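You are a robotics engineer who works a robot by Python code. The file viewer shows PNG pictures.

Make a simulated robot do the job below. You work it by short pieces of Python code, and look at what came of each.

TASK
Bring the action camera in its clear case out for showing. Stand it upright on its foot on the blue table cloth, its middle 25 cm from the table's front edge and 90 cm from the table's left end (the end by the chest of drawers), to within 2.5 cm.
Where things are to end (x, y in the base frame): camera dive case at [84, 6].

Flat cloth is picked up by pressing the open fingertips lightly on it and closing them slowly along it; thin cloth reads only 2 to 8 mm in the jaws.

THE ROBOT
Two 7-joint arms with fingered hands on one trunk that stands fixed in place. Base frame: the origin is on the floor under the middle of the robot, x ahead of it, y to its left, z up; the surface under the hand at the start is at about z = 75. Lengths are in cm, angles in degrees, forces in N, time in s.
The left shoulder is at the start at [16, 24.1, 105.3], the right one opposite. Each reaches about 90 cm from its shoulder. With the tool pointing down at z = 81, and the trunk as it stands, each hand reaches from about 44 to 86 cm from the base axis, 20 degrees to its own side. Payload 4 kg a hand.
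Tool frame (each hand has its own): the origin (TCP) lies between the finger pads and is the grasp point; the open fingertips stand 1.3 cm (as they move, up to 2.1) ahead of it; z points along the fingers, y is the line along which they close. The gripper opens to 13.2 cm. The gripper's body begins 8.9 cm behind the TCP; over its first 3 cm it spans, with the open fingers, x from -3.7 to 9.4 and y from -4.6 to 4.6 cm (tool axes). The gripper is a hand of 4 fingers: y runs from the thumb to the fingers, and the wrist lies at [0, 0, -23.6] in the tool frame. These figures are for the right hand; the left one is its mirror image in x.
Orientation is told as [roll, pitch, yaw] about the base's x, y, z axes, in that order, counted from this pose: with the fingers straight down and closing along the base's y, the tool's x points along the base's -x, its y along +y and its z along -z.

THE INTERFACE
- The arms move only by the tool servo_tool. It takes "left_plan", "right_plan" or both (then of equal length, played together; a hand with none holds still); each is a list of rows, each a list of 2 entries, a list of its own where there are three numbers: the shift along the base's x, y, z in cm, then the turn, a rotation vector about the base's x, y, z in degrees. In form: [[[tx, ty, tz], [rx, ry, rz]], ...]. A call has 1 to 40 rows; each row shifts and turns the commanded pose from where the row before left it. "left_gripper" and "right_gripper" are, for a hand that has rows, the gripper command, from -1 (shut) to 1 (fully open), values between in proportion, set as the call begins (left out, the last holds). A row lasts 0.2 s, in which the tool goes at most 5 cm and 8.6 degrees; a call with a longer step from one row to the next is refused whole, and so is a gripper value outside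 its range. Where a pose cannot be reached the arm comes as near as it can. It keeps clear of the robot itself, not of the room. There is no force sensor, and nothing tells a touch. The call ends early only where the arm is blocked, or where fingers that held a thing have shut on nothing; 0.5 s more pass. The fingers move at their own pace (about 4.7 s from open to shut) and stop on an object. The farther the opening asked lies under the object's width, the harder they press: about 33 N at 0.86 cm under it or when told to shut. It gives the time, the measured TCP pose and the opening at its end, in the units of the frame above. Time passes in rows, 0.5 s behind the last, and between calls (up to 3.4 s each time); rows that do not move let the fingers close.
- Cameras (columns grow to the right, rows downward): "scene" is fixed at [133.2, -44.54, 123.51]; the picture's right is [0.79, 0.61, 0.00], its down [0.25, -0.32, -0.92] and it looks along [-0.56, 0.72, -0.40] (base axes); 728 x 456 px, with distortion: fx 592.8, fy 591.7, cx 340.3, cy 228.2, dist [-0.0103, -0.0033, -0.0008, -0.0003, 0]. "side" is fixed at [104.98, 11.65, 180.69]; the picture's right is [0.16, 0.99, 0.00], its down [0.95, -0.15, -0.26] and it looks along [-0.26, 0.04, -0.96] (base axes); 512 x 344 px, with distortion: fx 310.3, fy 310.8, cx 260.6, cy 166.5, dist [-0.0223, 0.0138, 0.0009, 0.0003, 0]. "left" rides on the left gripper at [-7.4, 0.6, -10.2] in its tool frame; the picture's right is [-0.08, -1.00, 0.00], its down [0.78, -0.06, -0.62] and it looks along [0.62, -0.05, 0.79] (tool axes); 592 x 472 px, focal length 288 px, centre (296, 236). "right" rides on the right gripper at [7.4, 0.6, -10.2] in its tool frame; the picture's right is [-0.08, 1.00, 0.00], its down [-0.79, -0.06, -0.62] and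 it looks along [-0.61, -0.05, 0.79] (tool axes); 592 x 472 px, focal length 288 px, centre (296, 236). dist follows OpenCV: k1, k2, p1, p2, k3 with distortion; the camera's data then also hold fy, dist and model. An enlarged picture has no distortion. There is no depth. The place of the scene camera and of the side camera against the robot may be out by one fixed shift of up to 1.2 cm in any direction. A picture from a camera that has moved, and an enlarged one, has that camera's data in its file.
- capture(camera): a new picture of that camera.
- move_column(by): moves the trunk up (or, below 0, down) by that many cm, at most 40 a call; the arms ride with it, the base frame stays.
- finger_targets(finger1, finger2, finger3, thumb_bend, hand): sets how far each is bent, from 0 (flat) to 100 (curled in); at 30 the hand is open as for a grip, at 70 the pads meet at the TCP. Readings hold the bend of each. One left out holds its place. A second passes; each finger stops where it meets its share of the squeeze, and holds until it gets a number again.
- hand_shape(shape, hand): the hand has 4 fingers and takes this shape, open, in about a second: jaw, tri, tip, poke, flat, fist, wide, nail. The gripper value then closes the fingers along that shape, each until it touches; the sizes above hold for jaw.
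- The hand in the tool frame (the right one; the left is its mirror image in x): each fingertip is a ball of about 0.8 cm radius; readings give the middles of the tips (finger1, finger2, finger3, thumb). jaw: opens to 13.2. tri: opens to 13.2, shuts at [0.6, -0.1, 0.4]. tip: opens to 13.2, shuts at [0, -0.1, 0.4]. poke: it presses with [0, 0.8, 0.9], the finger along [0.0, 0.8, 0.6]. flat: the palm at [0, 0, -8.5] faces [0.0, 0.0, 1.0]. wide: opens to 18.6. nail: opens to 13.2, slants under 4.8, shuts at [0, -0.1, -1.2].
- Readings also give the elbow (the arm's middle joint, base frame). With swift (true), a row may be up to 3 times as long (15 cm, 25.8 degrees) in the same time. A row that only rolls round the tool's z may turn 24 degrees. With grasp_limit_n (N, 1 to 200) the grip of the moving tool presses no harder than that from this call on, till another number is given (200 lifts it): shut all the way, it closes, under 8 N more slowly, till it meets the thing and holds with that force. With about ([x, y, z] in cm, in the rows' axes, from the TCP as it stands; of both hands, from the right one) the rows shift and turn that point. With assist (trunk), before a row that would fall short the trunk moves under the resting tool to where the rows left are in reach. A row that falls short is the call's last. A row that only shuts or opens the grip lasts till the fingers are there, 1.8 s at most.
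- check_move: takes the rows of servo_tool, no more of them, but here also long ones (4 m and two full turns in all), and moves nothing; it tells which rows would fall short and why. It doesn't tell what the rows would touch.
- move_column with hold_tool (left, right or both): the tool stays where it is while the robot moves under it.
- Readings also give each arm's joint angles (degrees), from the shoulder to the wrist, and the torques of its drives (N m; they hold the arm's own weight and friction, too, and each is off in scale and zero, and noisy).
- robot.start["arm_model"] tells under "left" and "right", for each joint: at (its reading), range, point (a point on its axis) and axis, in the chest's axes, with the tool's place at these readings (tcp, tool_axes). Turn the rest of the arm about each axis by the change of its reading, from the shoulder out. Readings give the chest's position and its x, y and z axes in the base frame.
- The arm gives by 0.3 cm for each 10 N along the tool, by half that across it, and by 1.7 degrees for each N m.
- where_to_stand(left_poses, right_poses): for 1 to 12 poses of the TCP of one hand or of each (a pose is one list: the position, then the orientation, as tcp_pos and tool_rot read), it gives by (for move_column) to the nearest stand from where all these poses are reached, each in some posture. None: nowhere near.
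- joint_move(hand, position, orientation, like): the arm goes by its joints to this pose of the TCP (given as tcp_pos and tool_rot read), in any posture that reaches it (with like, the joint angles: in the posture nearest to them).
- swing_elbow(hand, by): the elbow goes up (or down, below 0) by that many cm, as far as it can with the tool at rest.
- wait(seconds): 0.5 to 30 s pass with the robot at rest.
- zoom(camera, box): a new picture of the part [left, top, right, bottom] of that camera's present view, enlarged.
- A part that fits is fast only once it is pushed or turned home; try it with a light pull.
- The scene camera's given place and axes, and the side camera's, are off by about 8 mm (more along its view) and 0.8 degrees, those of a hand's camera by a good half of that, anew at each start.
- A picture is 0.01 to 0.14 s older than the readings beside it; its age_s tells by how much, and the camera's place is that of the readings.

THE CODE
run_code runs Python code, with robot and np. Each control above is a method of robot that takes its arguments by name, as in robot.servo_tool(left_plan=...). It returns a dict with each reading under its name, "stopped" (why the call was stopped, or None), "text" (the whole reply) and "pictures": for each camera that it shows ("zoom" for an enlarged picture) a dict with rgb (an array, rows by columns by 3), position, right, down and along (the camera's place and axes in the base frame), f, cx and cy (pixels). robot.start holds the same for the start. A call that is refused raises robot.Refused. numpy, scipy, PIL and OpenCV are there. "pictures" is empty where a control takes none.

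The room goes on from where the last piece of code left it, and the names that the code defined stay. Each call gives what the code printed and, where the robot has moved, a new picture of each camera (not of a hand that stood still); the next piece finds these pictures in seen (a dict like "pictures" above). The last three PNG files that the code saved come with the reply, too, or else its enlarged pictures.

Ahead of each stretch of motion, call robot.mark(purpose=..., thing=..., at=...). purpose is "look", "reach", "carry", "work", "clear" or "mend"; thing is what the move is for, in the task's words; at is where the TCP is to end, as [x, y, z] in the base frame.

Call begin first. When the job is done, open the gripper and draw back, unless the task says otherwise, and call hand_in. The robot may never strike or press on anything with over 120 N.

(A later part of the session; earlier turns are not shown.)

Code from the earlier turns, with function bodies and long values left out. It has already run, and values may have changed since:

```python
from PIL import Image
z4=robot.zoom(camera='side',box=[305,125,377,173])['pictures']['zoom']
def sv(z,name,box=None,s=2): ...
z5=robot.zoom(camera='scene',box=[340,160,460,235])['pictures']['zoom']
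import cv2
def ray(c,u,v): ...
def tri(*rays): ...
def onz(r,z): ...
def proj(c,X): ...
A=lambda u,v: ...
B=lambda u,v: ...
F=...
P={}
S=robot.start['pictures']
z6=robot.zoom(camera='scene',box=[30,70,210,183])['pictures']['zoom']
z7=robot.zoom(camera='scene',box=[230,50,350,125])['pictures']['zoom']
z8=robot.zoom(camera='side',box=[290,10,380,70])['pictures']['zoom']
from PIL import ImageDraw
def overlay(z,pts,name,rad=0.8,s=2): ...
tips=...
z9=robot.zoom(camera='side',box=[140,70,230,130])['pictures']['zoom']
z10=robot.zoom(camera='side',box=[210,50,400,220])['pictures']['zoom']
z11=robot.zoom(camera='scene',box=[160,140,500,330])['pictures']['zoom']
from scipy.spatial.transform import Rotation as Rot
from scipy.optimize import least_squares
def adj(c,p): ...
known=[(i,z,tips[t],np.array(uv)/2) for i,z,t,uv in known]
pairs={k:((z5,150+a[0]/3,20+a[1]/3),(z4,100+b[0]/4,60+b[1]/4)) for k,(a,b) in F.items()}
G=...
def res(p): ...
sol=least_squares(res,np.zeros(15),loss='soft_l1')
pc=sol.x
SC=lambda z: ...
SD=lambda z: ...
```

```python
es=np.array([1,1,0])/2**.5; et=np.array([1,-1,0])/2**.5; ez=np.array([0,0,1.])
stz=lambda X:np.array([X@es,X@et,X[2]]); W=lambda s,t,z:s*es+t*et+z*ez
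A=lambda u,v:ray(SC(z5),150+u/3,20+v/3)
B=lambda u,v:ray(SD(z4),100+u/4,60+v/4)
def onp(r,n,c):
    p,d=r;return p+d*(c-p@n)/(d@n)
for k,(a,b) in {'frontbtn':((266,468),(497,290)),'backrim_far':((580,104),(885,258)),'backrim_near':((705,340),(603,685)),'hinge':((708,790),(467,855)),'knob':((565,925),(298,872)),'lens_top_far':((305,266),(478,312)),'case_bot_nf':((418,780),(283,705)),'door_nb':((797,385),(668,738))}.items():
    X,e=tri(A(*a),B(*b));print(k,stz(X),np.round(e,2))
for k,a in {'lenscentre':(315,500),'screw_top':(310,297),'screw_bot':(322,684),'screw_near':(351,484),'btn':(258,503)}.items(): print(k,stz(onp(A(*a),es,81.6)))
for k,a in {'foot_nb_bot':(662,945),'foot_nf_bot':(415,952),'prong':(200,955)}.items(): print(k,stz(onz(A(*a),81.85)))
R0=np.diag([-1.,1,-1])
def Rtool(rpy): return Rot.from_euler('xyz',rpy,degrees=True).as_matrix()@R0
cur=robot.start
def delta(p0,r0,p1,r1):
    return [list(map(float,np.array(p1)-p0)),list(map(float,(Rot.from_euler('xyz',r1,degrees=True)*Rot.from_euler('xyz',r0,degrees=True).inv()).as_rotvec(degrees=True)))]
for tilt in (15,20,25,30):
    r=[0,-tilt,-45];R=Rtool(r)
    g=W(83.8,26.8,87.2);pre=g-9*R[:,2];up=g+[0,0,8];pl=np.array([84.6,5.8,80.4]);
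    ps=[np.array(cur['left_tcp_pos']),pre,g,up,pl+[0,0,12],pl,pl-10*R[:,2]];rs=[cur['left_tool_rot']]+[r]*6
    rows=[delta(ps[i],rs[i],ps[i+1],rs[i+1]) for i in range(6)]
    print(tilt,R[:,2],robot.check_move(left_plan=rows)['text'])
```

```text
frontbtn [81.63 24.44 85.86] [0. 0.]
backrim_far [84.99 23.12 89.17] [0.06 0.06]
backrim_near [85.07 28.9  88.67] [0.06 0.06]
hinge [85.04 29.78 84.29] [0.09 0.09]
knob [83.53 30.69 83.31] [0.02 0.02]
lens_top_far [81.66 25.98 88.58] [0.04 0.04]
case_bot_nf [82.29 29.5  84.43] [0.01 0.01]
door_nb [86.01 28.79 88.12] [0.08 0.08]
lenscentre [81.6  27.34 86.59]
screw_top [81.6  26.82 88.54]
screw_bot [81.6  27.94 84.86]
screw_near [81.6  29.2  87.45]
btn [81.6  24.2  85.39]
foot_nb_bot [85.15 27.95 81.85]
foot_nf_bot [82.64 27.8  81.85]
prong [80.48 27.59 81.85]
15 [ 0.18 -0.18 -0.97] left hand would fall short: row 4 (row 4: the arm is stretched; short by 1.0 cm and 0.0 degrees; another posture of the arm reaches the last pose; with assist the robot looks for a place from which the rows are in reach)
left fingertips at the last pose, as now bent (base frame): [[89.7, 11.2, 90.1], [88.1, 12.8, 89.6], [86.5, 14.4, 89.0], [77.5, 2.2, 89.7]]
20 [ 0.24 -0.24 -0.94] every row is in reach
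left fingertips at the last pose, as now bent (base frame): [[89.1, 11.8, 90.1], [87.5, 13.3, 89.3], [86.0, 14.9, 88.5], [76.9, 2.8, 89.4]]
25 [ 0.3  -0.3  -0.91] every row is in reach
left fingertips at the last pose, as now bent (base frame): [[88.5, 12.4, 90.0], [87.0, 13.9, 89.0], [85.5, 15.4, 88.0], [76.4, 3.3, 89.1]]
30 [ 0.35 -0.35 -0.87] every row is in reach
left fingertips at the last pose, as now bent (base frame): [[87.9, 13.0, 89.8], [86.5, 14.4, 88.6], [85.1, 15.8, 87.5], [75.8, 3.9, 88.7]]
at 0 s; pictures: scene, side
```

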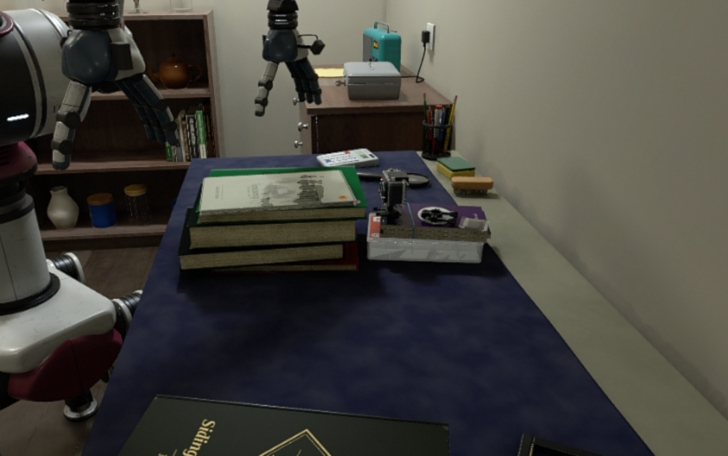

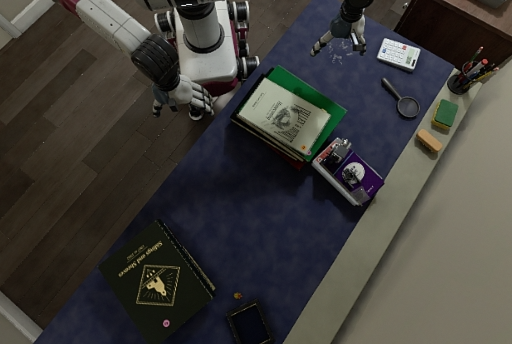

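```python
def line_rows(p0,r0,p1,r1,n):
    d,w=map(np.array,delta(np.array(p0),r0,p1,r1))
    s=(1-np.cos(np.linspace(0,np.pi,n+1)))/2
    return [[list(map(float,d*k)),list(map(float,w*k))] for k in np.diff(s)]
rg=[0,-25,-45.3];Rg=Rtool(rg)
g=W(83.8,26.5,87.2);pre=g-7.5*Rg[:,2]
rows=line_rows(cur['left_tcp_pos'],cur['left_tool_rot'],pre,rg,13)
print(robot.check_move(left_plan=rows)['text'])
robot.mark(purpose='reach',thing='action camera in its clear case',at=list(map(float,g)))
cur=robot.servo_tool(left_plan=rows,left_gripper=0.0)
cmd=pre.copy()
print(pre,cur['text'])
```

```text
every row is in reach
left fingertips at the last pose, as now bent (base frame): [[82.6, 46.3, 94.5], [81.2, 47.8, 93.5], [79.7, 49.3, 92.6], [70.5, 37.3, 93.6]]
[75.76 42.77 94.  ] time: 3.1
left_tcp_pos: [75.76, 42.67, 94.06]
left_tool_rot: [-0.3, -24.7, -44.9]
left_finger_gap: 6.6
left_shape: jaw
left_bend: [50.0, 50.0, 50.0, 51.0]
left_fingertips: [[-2.26, 4.17, 0.63], [0.03, 4.08, 0.58], [2.25, 4.1, 0.53], [-0.03, -4.37, 0.35]]
left_joint angles: [151.8, 7.7, -39.7, 62.5, 55.0, -71.4, -4.8]
left_joint torques: [16.71, -3.81, -2.33, -5.97, 0.46, 0.01, 0.08]
left_elbow: [44.85, 30.96, 123.53]
right_tcp_pos: [63.6, -4.02, 102.58]
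right_tool_rot: [0.0, -0.1, 0.1]
right_finger_gap: 13.17
right_shape: jaw
right_bend: [30.0, 30.0, 30.0, 30.0]
right_fingertips: [[2.32, 7.37, 0.54], [-0.02, 7.44, 0.5], [-2.26, 7.45, 0.51], [-0.04, -7.48, 0.45]]
right_joint angles: [165.8, 4.6, 45.6, 76.5, -30.9, -77.6, -46.4]
right_joint torques: [15.57, 2.02, 4.03, -4.74, 0.06, 0.23, -0.19]
right_elbow: [39.79, -24.69, 130.08]
left joints allow a turn about the tool's z of: [210.0, -180.0]
trunk travel left (down, up): [-7.3, 27.8]
chest position: [14.18, -0.02, 106.02]
chest axes: [[0.9017, 0.0, -0.4324], [0.0, 1.0, 0.0001], [0.4324, -0.0001, 0.9017]]
at 3 s; pictures: scene, left, side
```

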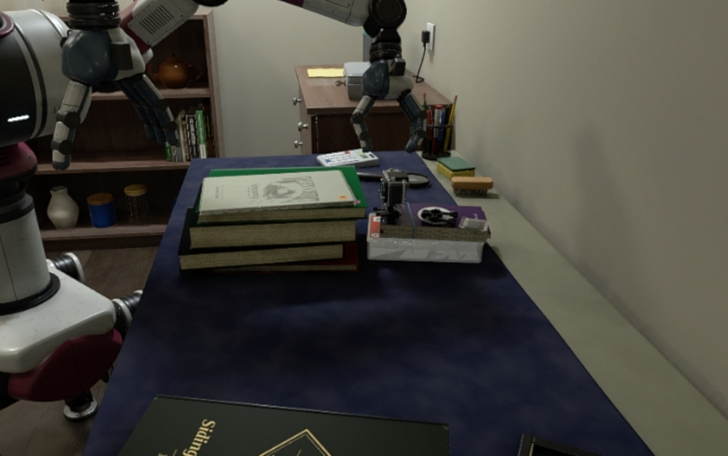

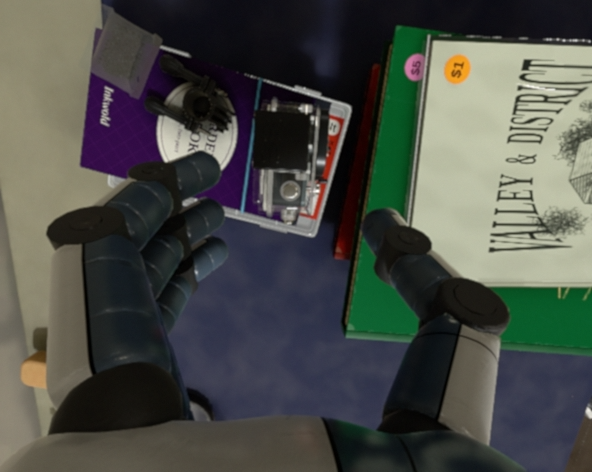

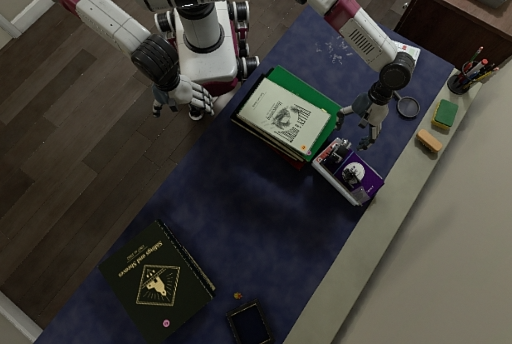

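```python
def tipsof(c): 
    R=Rtool(c['left_tool_rot']);return [np.array(c['left_tcp_pos'])+R@np.array(f) for f in c['left_fingertips']]
T=tipsof(cur);print([stz(x) for x in T])
zl=robot.zoom(camera='left',box=[220,70,420,230])['pictures']['zoom']
zs=robot.zoom(camera='scene',box=[310,110,480,220])['pictures']['zoom']
zd=robot.zoom(camera='side',box=[305,100,405,168])['pictures']['zoom']
overlay(zl,[P[k] for k in P],'a.png',rad=0.1)
overlay(SC(zs),T,'b.png');overlay(SD(zd),T,'c.png')
```

```text
[array([87.91, 25.72, 94.41]), array([87.82, 23.62, 93.5 ]), array([87.84, 21.58, 92.62]), array([79.37, 23.57, 93.78])]
at 3 s; pictures: a.png, b.png, c.png
```

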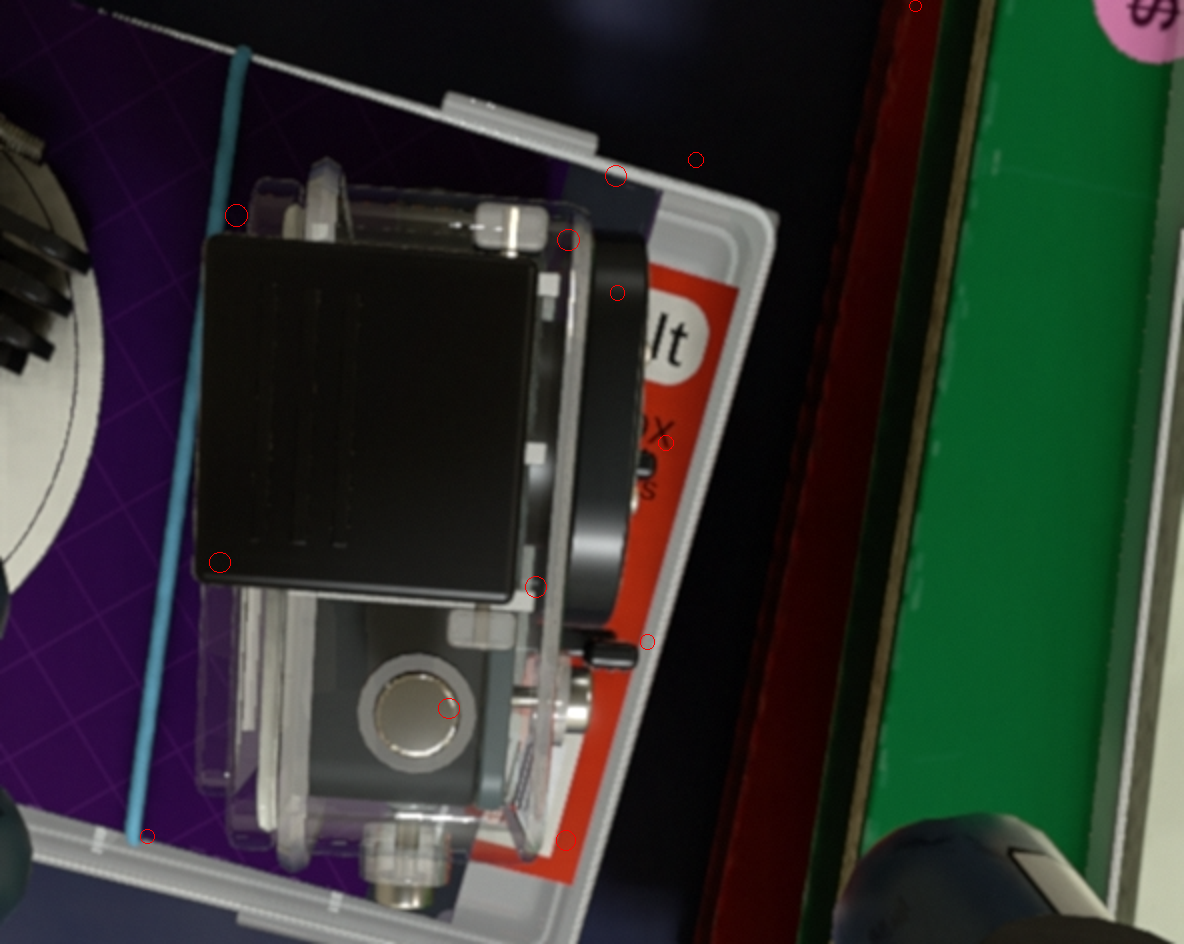

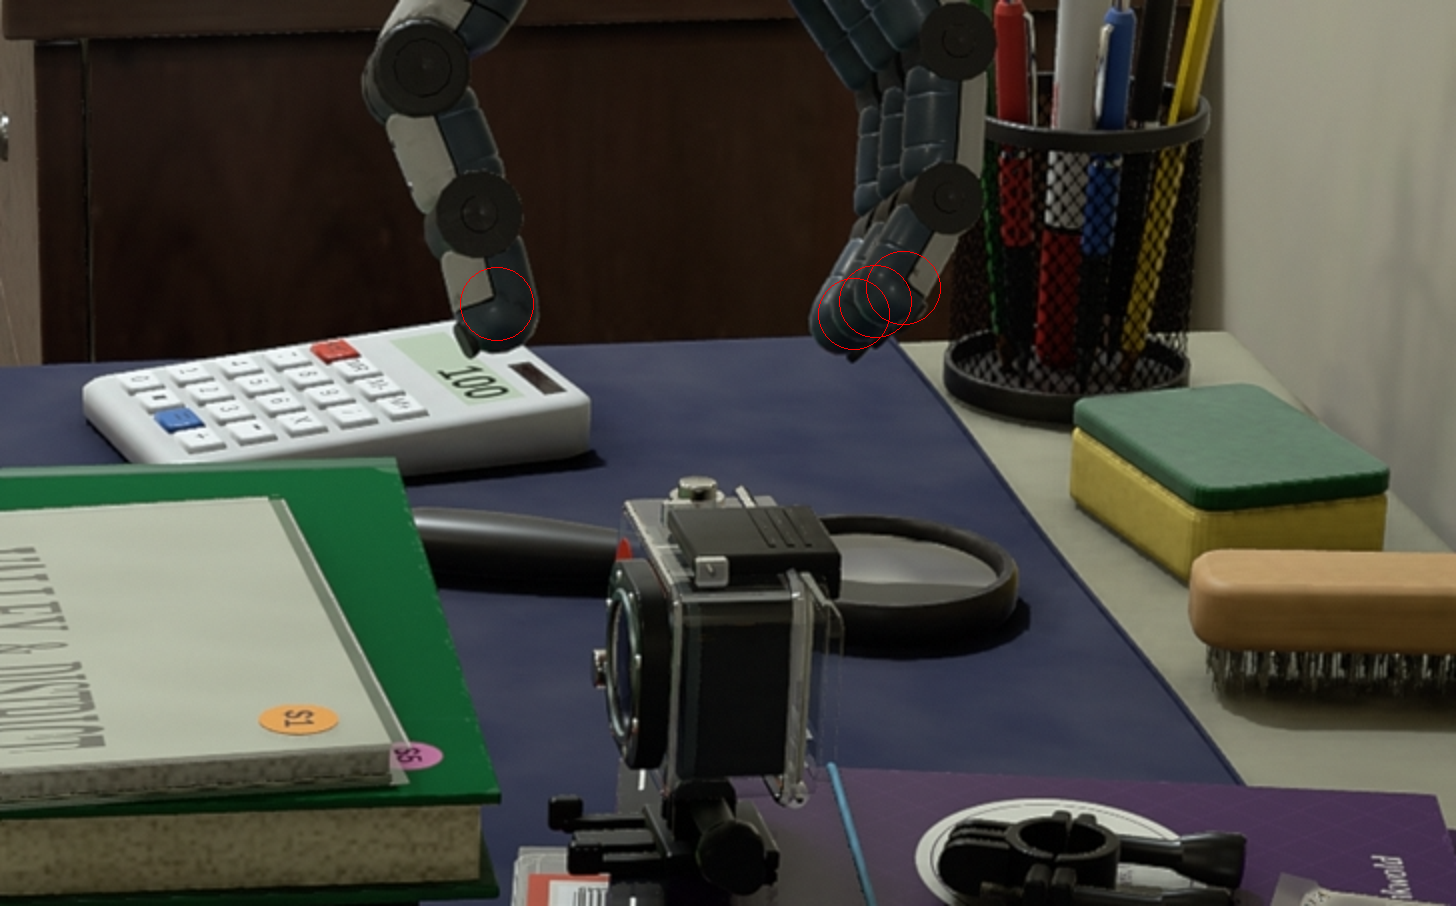

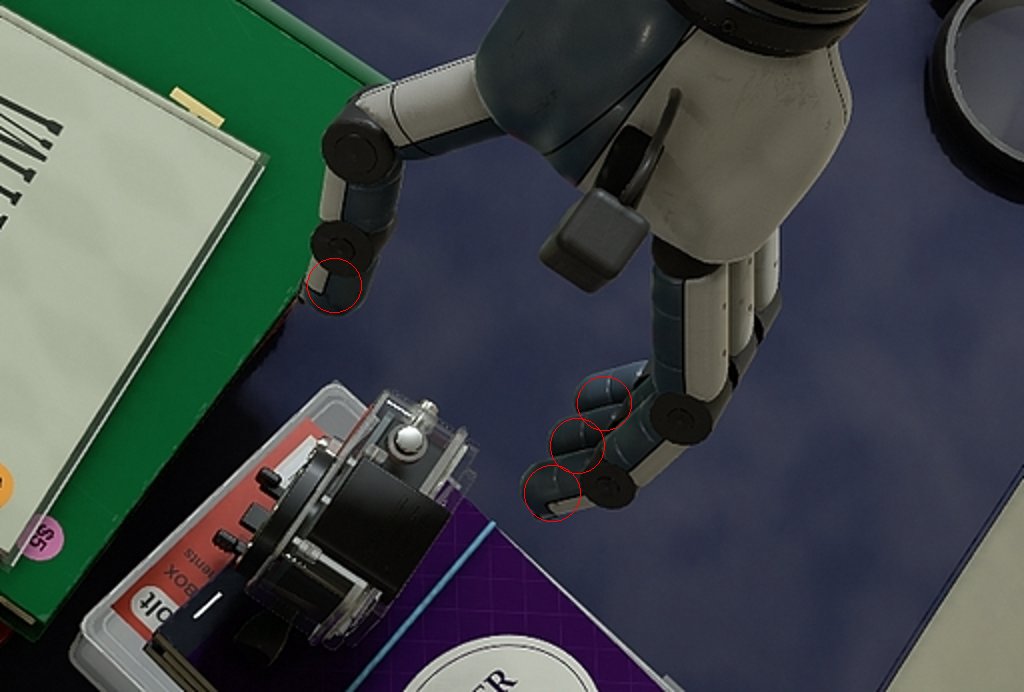

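```python
g=W(84.0,26.45,87.1)
robot.mark(purpose='reach',thing='action camera in its clear case',at=list(map(float,g)))
cur=robot.servo_tool(left_plan=line_rows(cmd,rg,g,rg,7),left_gripper=-0.08)
cmd=g.copy()
print(cur['stopped'],g,cur['left_tcp_pos'],cur['left_tool_rot'],cur['left_finger_gap'],[stz(x) for x in tipsof(cur)])
zs=robot.zoom(camera='scene',box=[335,150,471,235])['pictures']['zoom']
zl=robot.zoom(camera='left',box=[160,110,440,334])['pictures']['zoom']
sv(zs,'a.png');sv(zl,'b.png')
```

```text
None [78.1  40.69 87.1 ] [78.06, 40.61, 87.07] [-0.4, -24.7, -45.5] 6.01 [array([87.68, 28.85, 87.57]), array([87.72, 26.73, 86.55]), array([87.7 , 24.64, 85.68]), array([79.94, 26.62, 86.87])]
at 5 s; pictures: scene, left, side, a.png, b.png
```

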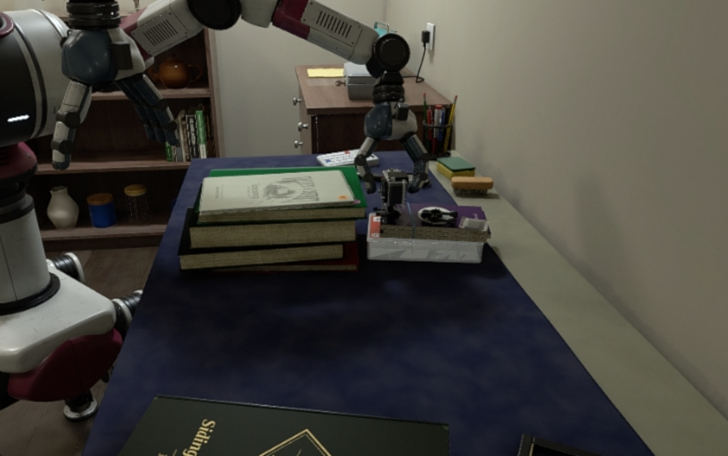

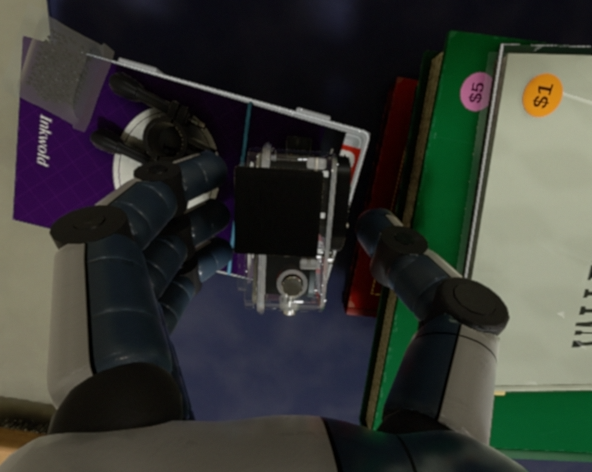

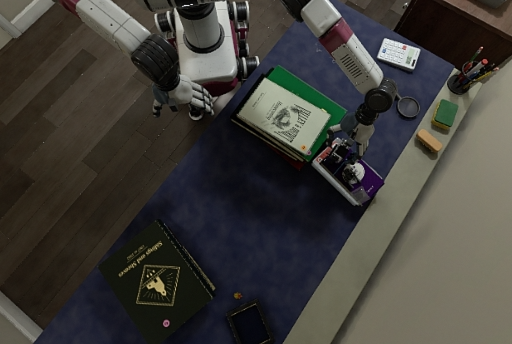

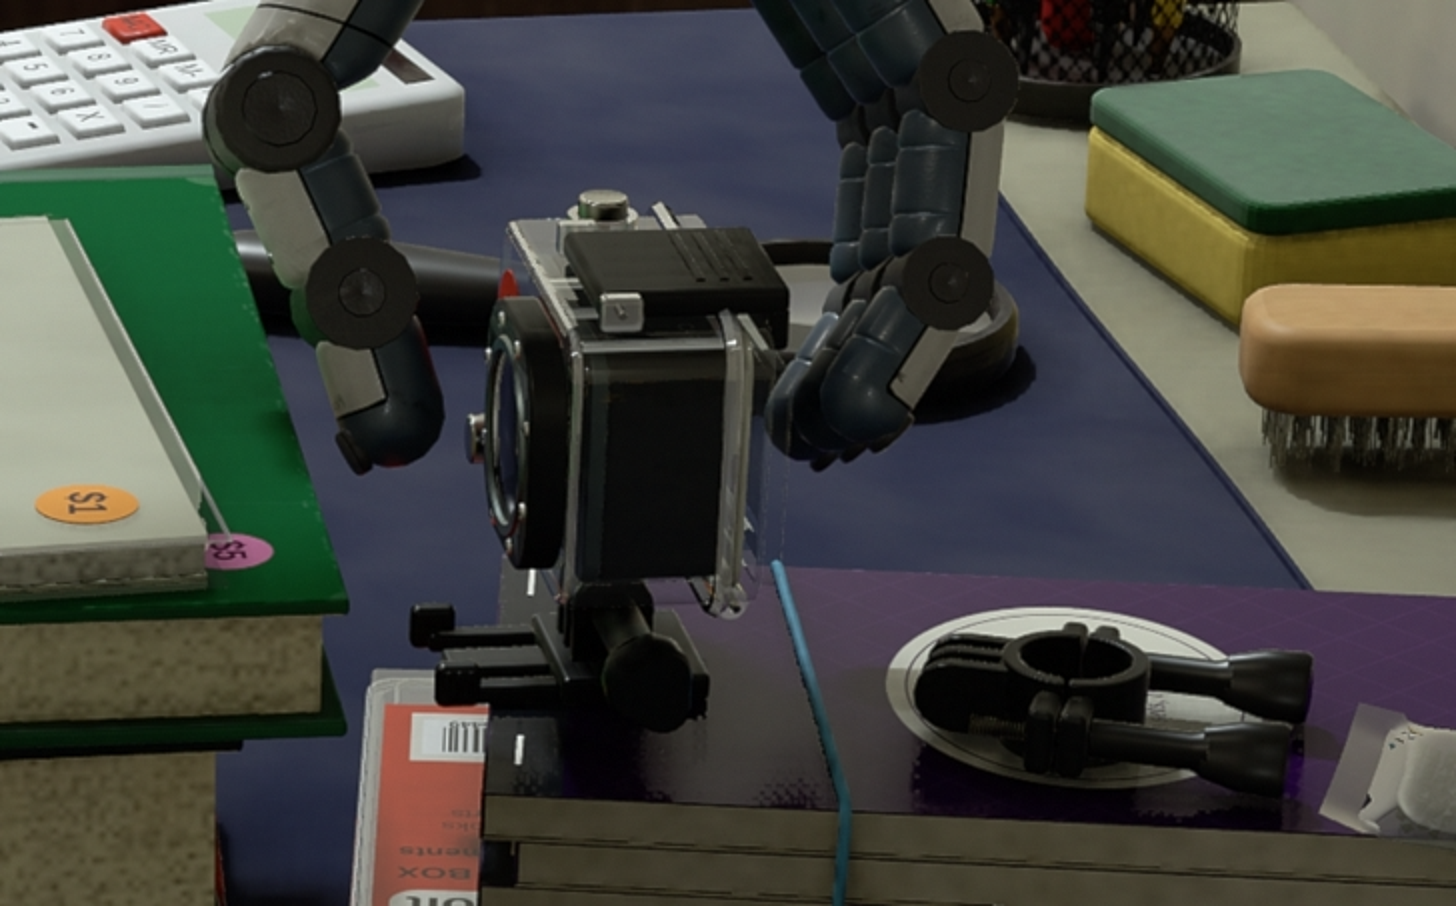

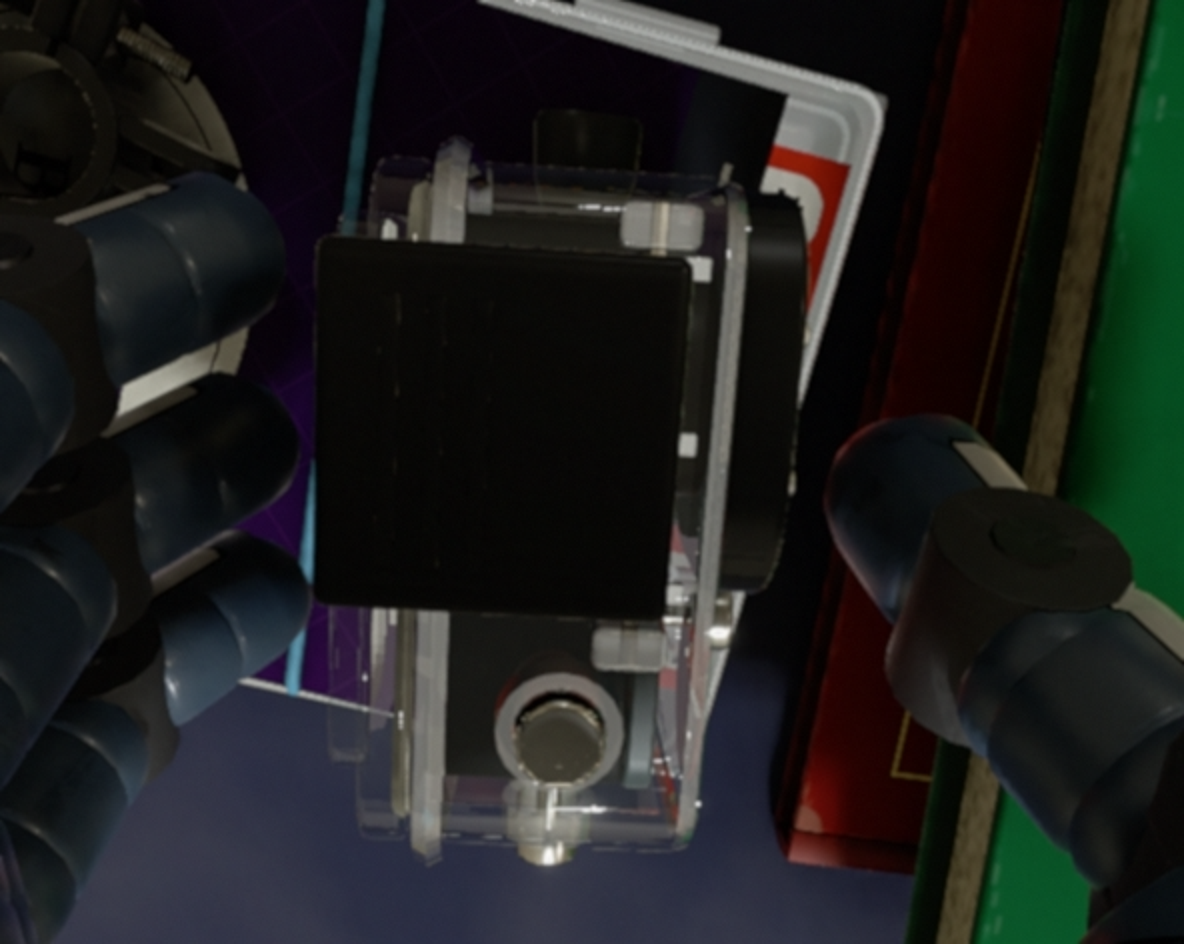

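```python
Z=[[0,0,0],[0,0,0]]
zl0=zl
cur=robot.servo_tool(left_plan=[Z],left_gripper=-1,grasp_limit_n=10)
print(cur['stopped'],cur['time'],cur['left_tcp_pos'],cur['left_tool_rot'],cur['left_finger_gap'],cur['left_bend'],[stz(x) for x in tipsof(cur)])
zs=robot.zoom(camera='scene',box=[335,150,471,235])['pictures']['zoom']
zl=robot.zoom(camera='left',box=[160,110,440,334])['pictures']['zoom']
sv(zs,'a.png');sv(zl,'b.png')
```

```text
None 6.7 [78.04, 40.67, 87.16] [-0.2, -24.8, -45.5] 4.16 [58.0, 58.0, 58.0, 57.0] [array([86.76, 28.81, 87.61]), array([86.73, 26.67, 86.73]), array([86.75, 24.63, 85.68]), array([80.78, 26.5 , 86.79])]
at 7 s; pictures: scene, left, side, a.png, b.png
```

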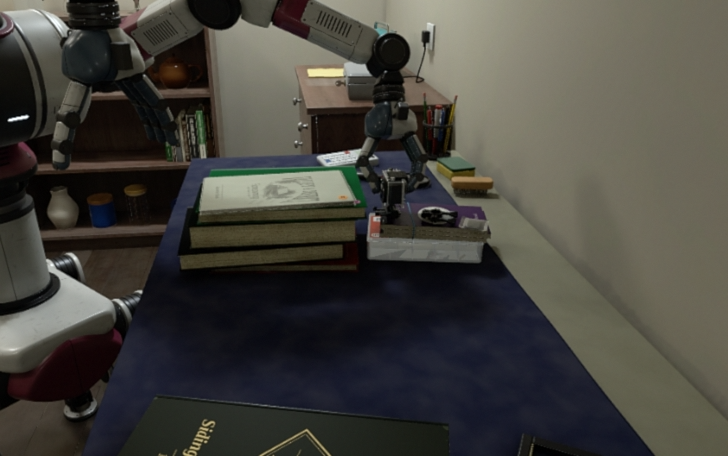

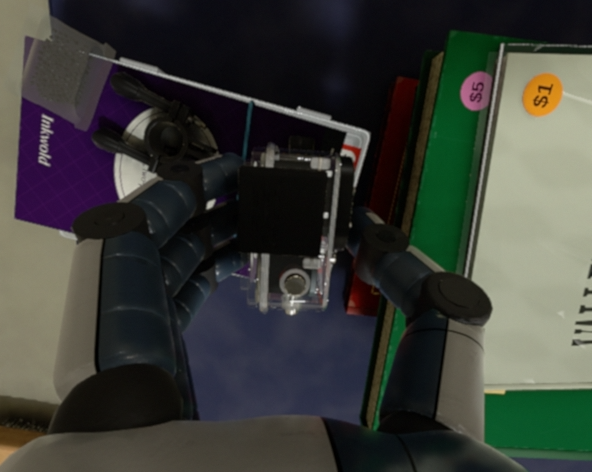

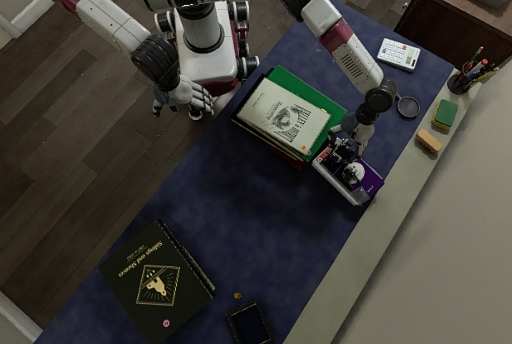

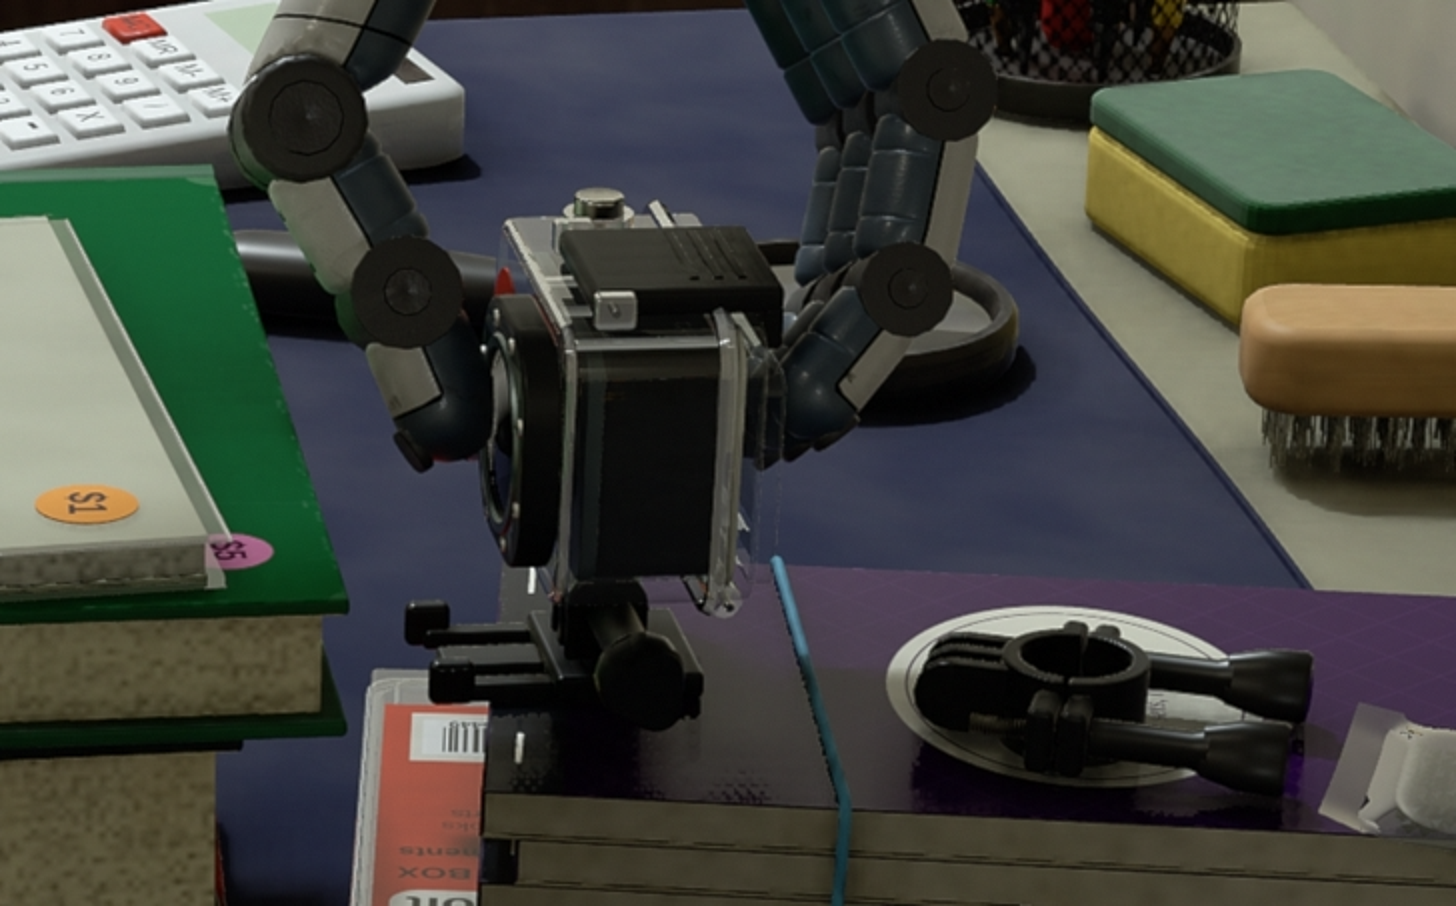

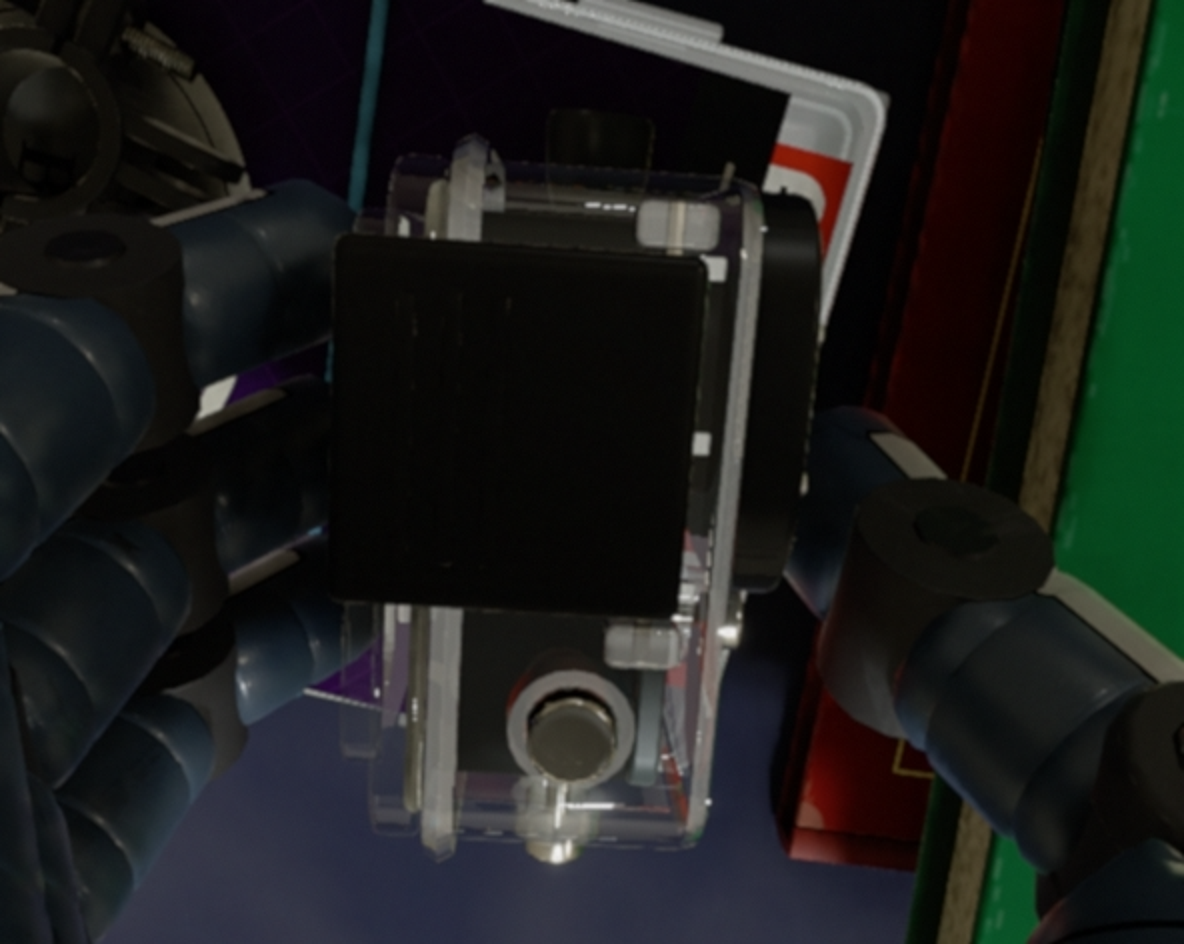

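```python
zl1=zl; grasp_read=cur
tg=np.array([84.3,6.1,75])
print(proj(SC(S['scene']),tg),proj(SD(S['side']),tg))
za=SC(robot.zoom(camera='scene',box=[190,250,470,425])['pictures']['zoom'])
zb=SD(robot.zoom(camera='side',box=[170,150,320,252])['pictures']['zoom'])
def ortho(c,z,xs,ys):
    X,Y=np.meshgrid(xs,ys);V=np.stack([X,Y,np.full_like(X,z)],-1)-c['position']
    d=V@c['along'];u=c['cx']+c['f']*(V@c['right'])/d;v=c['cy']+c['f']*(V@c['down'])/d
    return cv2.remap(cv2.GaussianBlur(c['rgb'].astype(np.float32).sum(2),(0,0),1),u.astype(np.float32),v.astype(np.float32),cv2.INTER_LINEAR,borderMode=cv2.BORDER_REPLICATE)
xs=np.arange(77,97,.1);ys=np.arange(-5,15,.1)
def bp(i):
    i=np.log(i+5);i=cv2.GaussianBlur(i,(0,0),2)-cv2.GaussianBlur(i,(0,0),10);i=i[15:-15,15:-15];return (i-i.mean())/i.std()
for z in np.arange(74,76.1,.2): print(round(z,1),round(float((bp(ortho(za,z,xs,ys))*bp(ortho(zb,z,xs,ys))).mean()),3))
ze=SD(robot.zoom(camera='side',box=[400,25,500,93])['pictures']['zoom']);sv(ze,'a.png')
zf=SD(robot.zoom(camera='side',box=[130,120,250,201])['pictures']['zoom']);sv(zf,'b.png')
overlay(za,[tg],'c.png',rad=2.5)
```

```text
[292.55 341.79] [238.25 194.61]
74.0 0.112
74.2 0.211
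74.4 0.35
74.6 0.526
74.8 0.714
75.0 0.874
75.2 0.952
75.4 0.917
75.6 0.782
75.8 0.595
76.0 0.408
at 7 s; pictures: a.png, b.png, c.png
```

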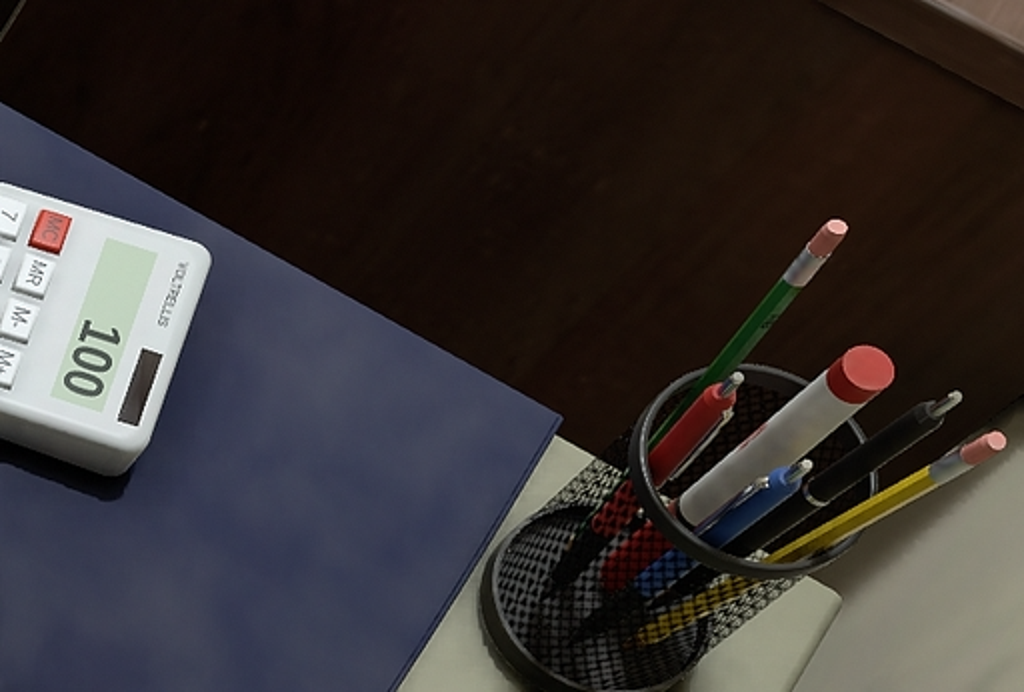

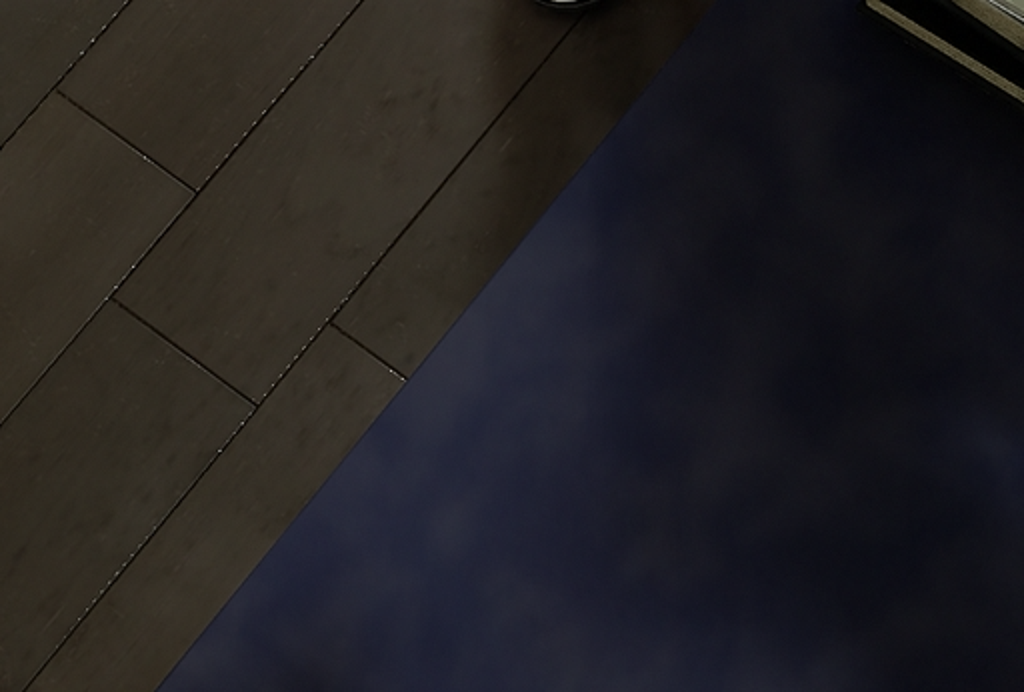

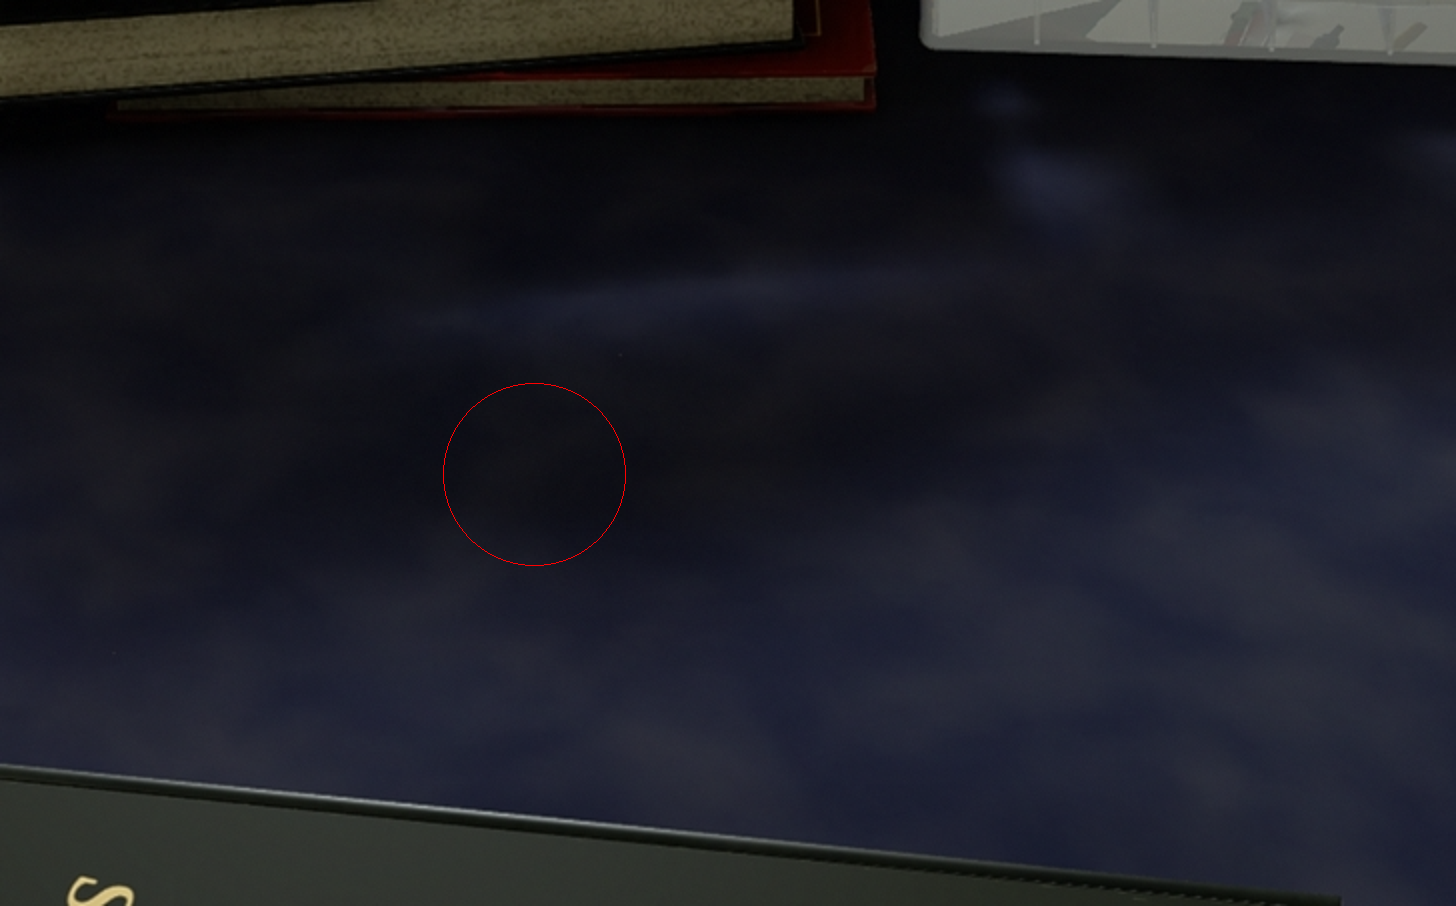

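```python
for uv in [(556,435),(840,596),(562,416),(0,101)]: print('left end',stz(onz(ray(ze,uv[0]/2,uv[1]/2),74.8)))
for uv in [(720,0),(157,691)]: print('front',stz(onz(ray(zf,uv[0]/2,uv[1]/2),75.25)))
print(stz(np.array([84,6,75.])))
from scipy.interpolate import PchipInterpolator
def path_rows(pts,n):
    pts=np.array(pts);L=np.r_[0,np.cumsum(np.linalg.norm(np.diff(pts,axis=0),axis=1))]
    q=PchipInterpolator(L,pts)(L[-1]*(1-np.cos(np.linspace(0,np.pi,n+1)))/2)
    Q=np.array([W(*p) for p in q])
    return [[list(map(float,d)),[0,0,0]] for d in np.diff(Q,axis=0)],q
hov=np.array([64.3,55.3,81.7])
rows,q=path_rows([stz(cmd),[84.1,26.5,91.5],[83.6,28.5,94.8],[79.5,35,95.6],[72,45,94],[65.5,53.7,88],[64.3,55.3,83.5],hov],22)
print(q);print(robot.check_move(left_plan=rows)['text'])
```

```text
left end [102.39 -33.33  74.8 ]
left end [114.19 -33.2   74.8 ]
left end [102.2  -34.22  74.8 ]
left end [ 77.69 -34.36  74.8 ]
front [40.08 38.13 75.25]
front [40.1  75.18 75.25]
[63.64 55.15 75.  ]
[[84.   26.45 87.1 ]
 [84.02 26.45 87.36]
 [84.05 26.45 88.13]
 [84.09 26.46 89.35]
 [84.1  26.49 90.93]
 [84.01 26.92 92.97]
 [83.61 28.47 94.79]
 [82.58 30.51 95.25]
 [80.76 33.2  95.54]
 [78.86 35.93 95.58]
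 [76.88 38.64 95.35]
 [74.79 41.35 94.88]
 [72.77 43.99 94.27]
 [70.86 46.52 93.48]
 [68.97 49.06 92.22]
 [67.31 51.28 90.65]
 [66.05 52.97 88.99]
 [65.21 54.09 87.34]
 [64.58 54.93 85.47]
 [64.31 55.29 83.85]
 [64.3  55.3  82.68]
 [64.3  55.3  81.95]
 [64.3  55.3  81.7 ]]
every row is in reach
left fingertips at the last pose, as now bent (base frame): [[88.2, 6.7, 82.2], [86.7, 8.2, 81.2], [85.2, 9.6, 80.3], [82.4, 4.1, 81.4]]
at 7 s; pictures: scene, side
```

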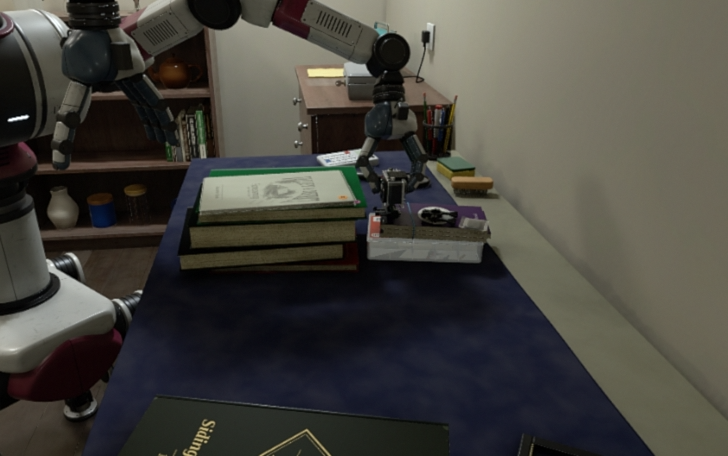

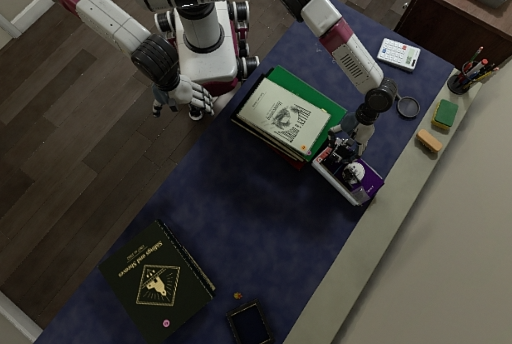

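```python
print('corner by left cam',stz(onz(ray(S['left'],236,333),75.1)), stz(onz(ray(S['left'],400,247),75.1)))
zr=robot.zoom(camera='right',box=[140,60,340,260])['pictures']['zoom']
overlay(zr,[W(s,t,75.2) for t in range(30,80,4) for s in (40.1,)],'a.png',rad=0.15)
```

```text
corner by left cam [ 41.13 -33.25  75.1 ] [40.27  1.88 75.1 ]
at 7 s; pictures: a.png
```

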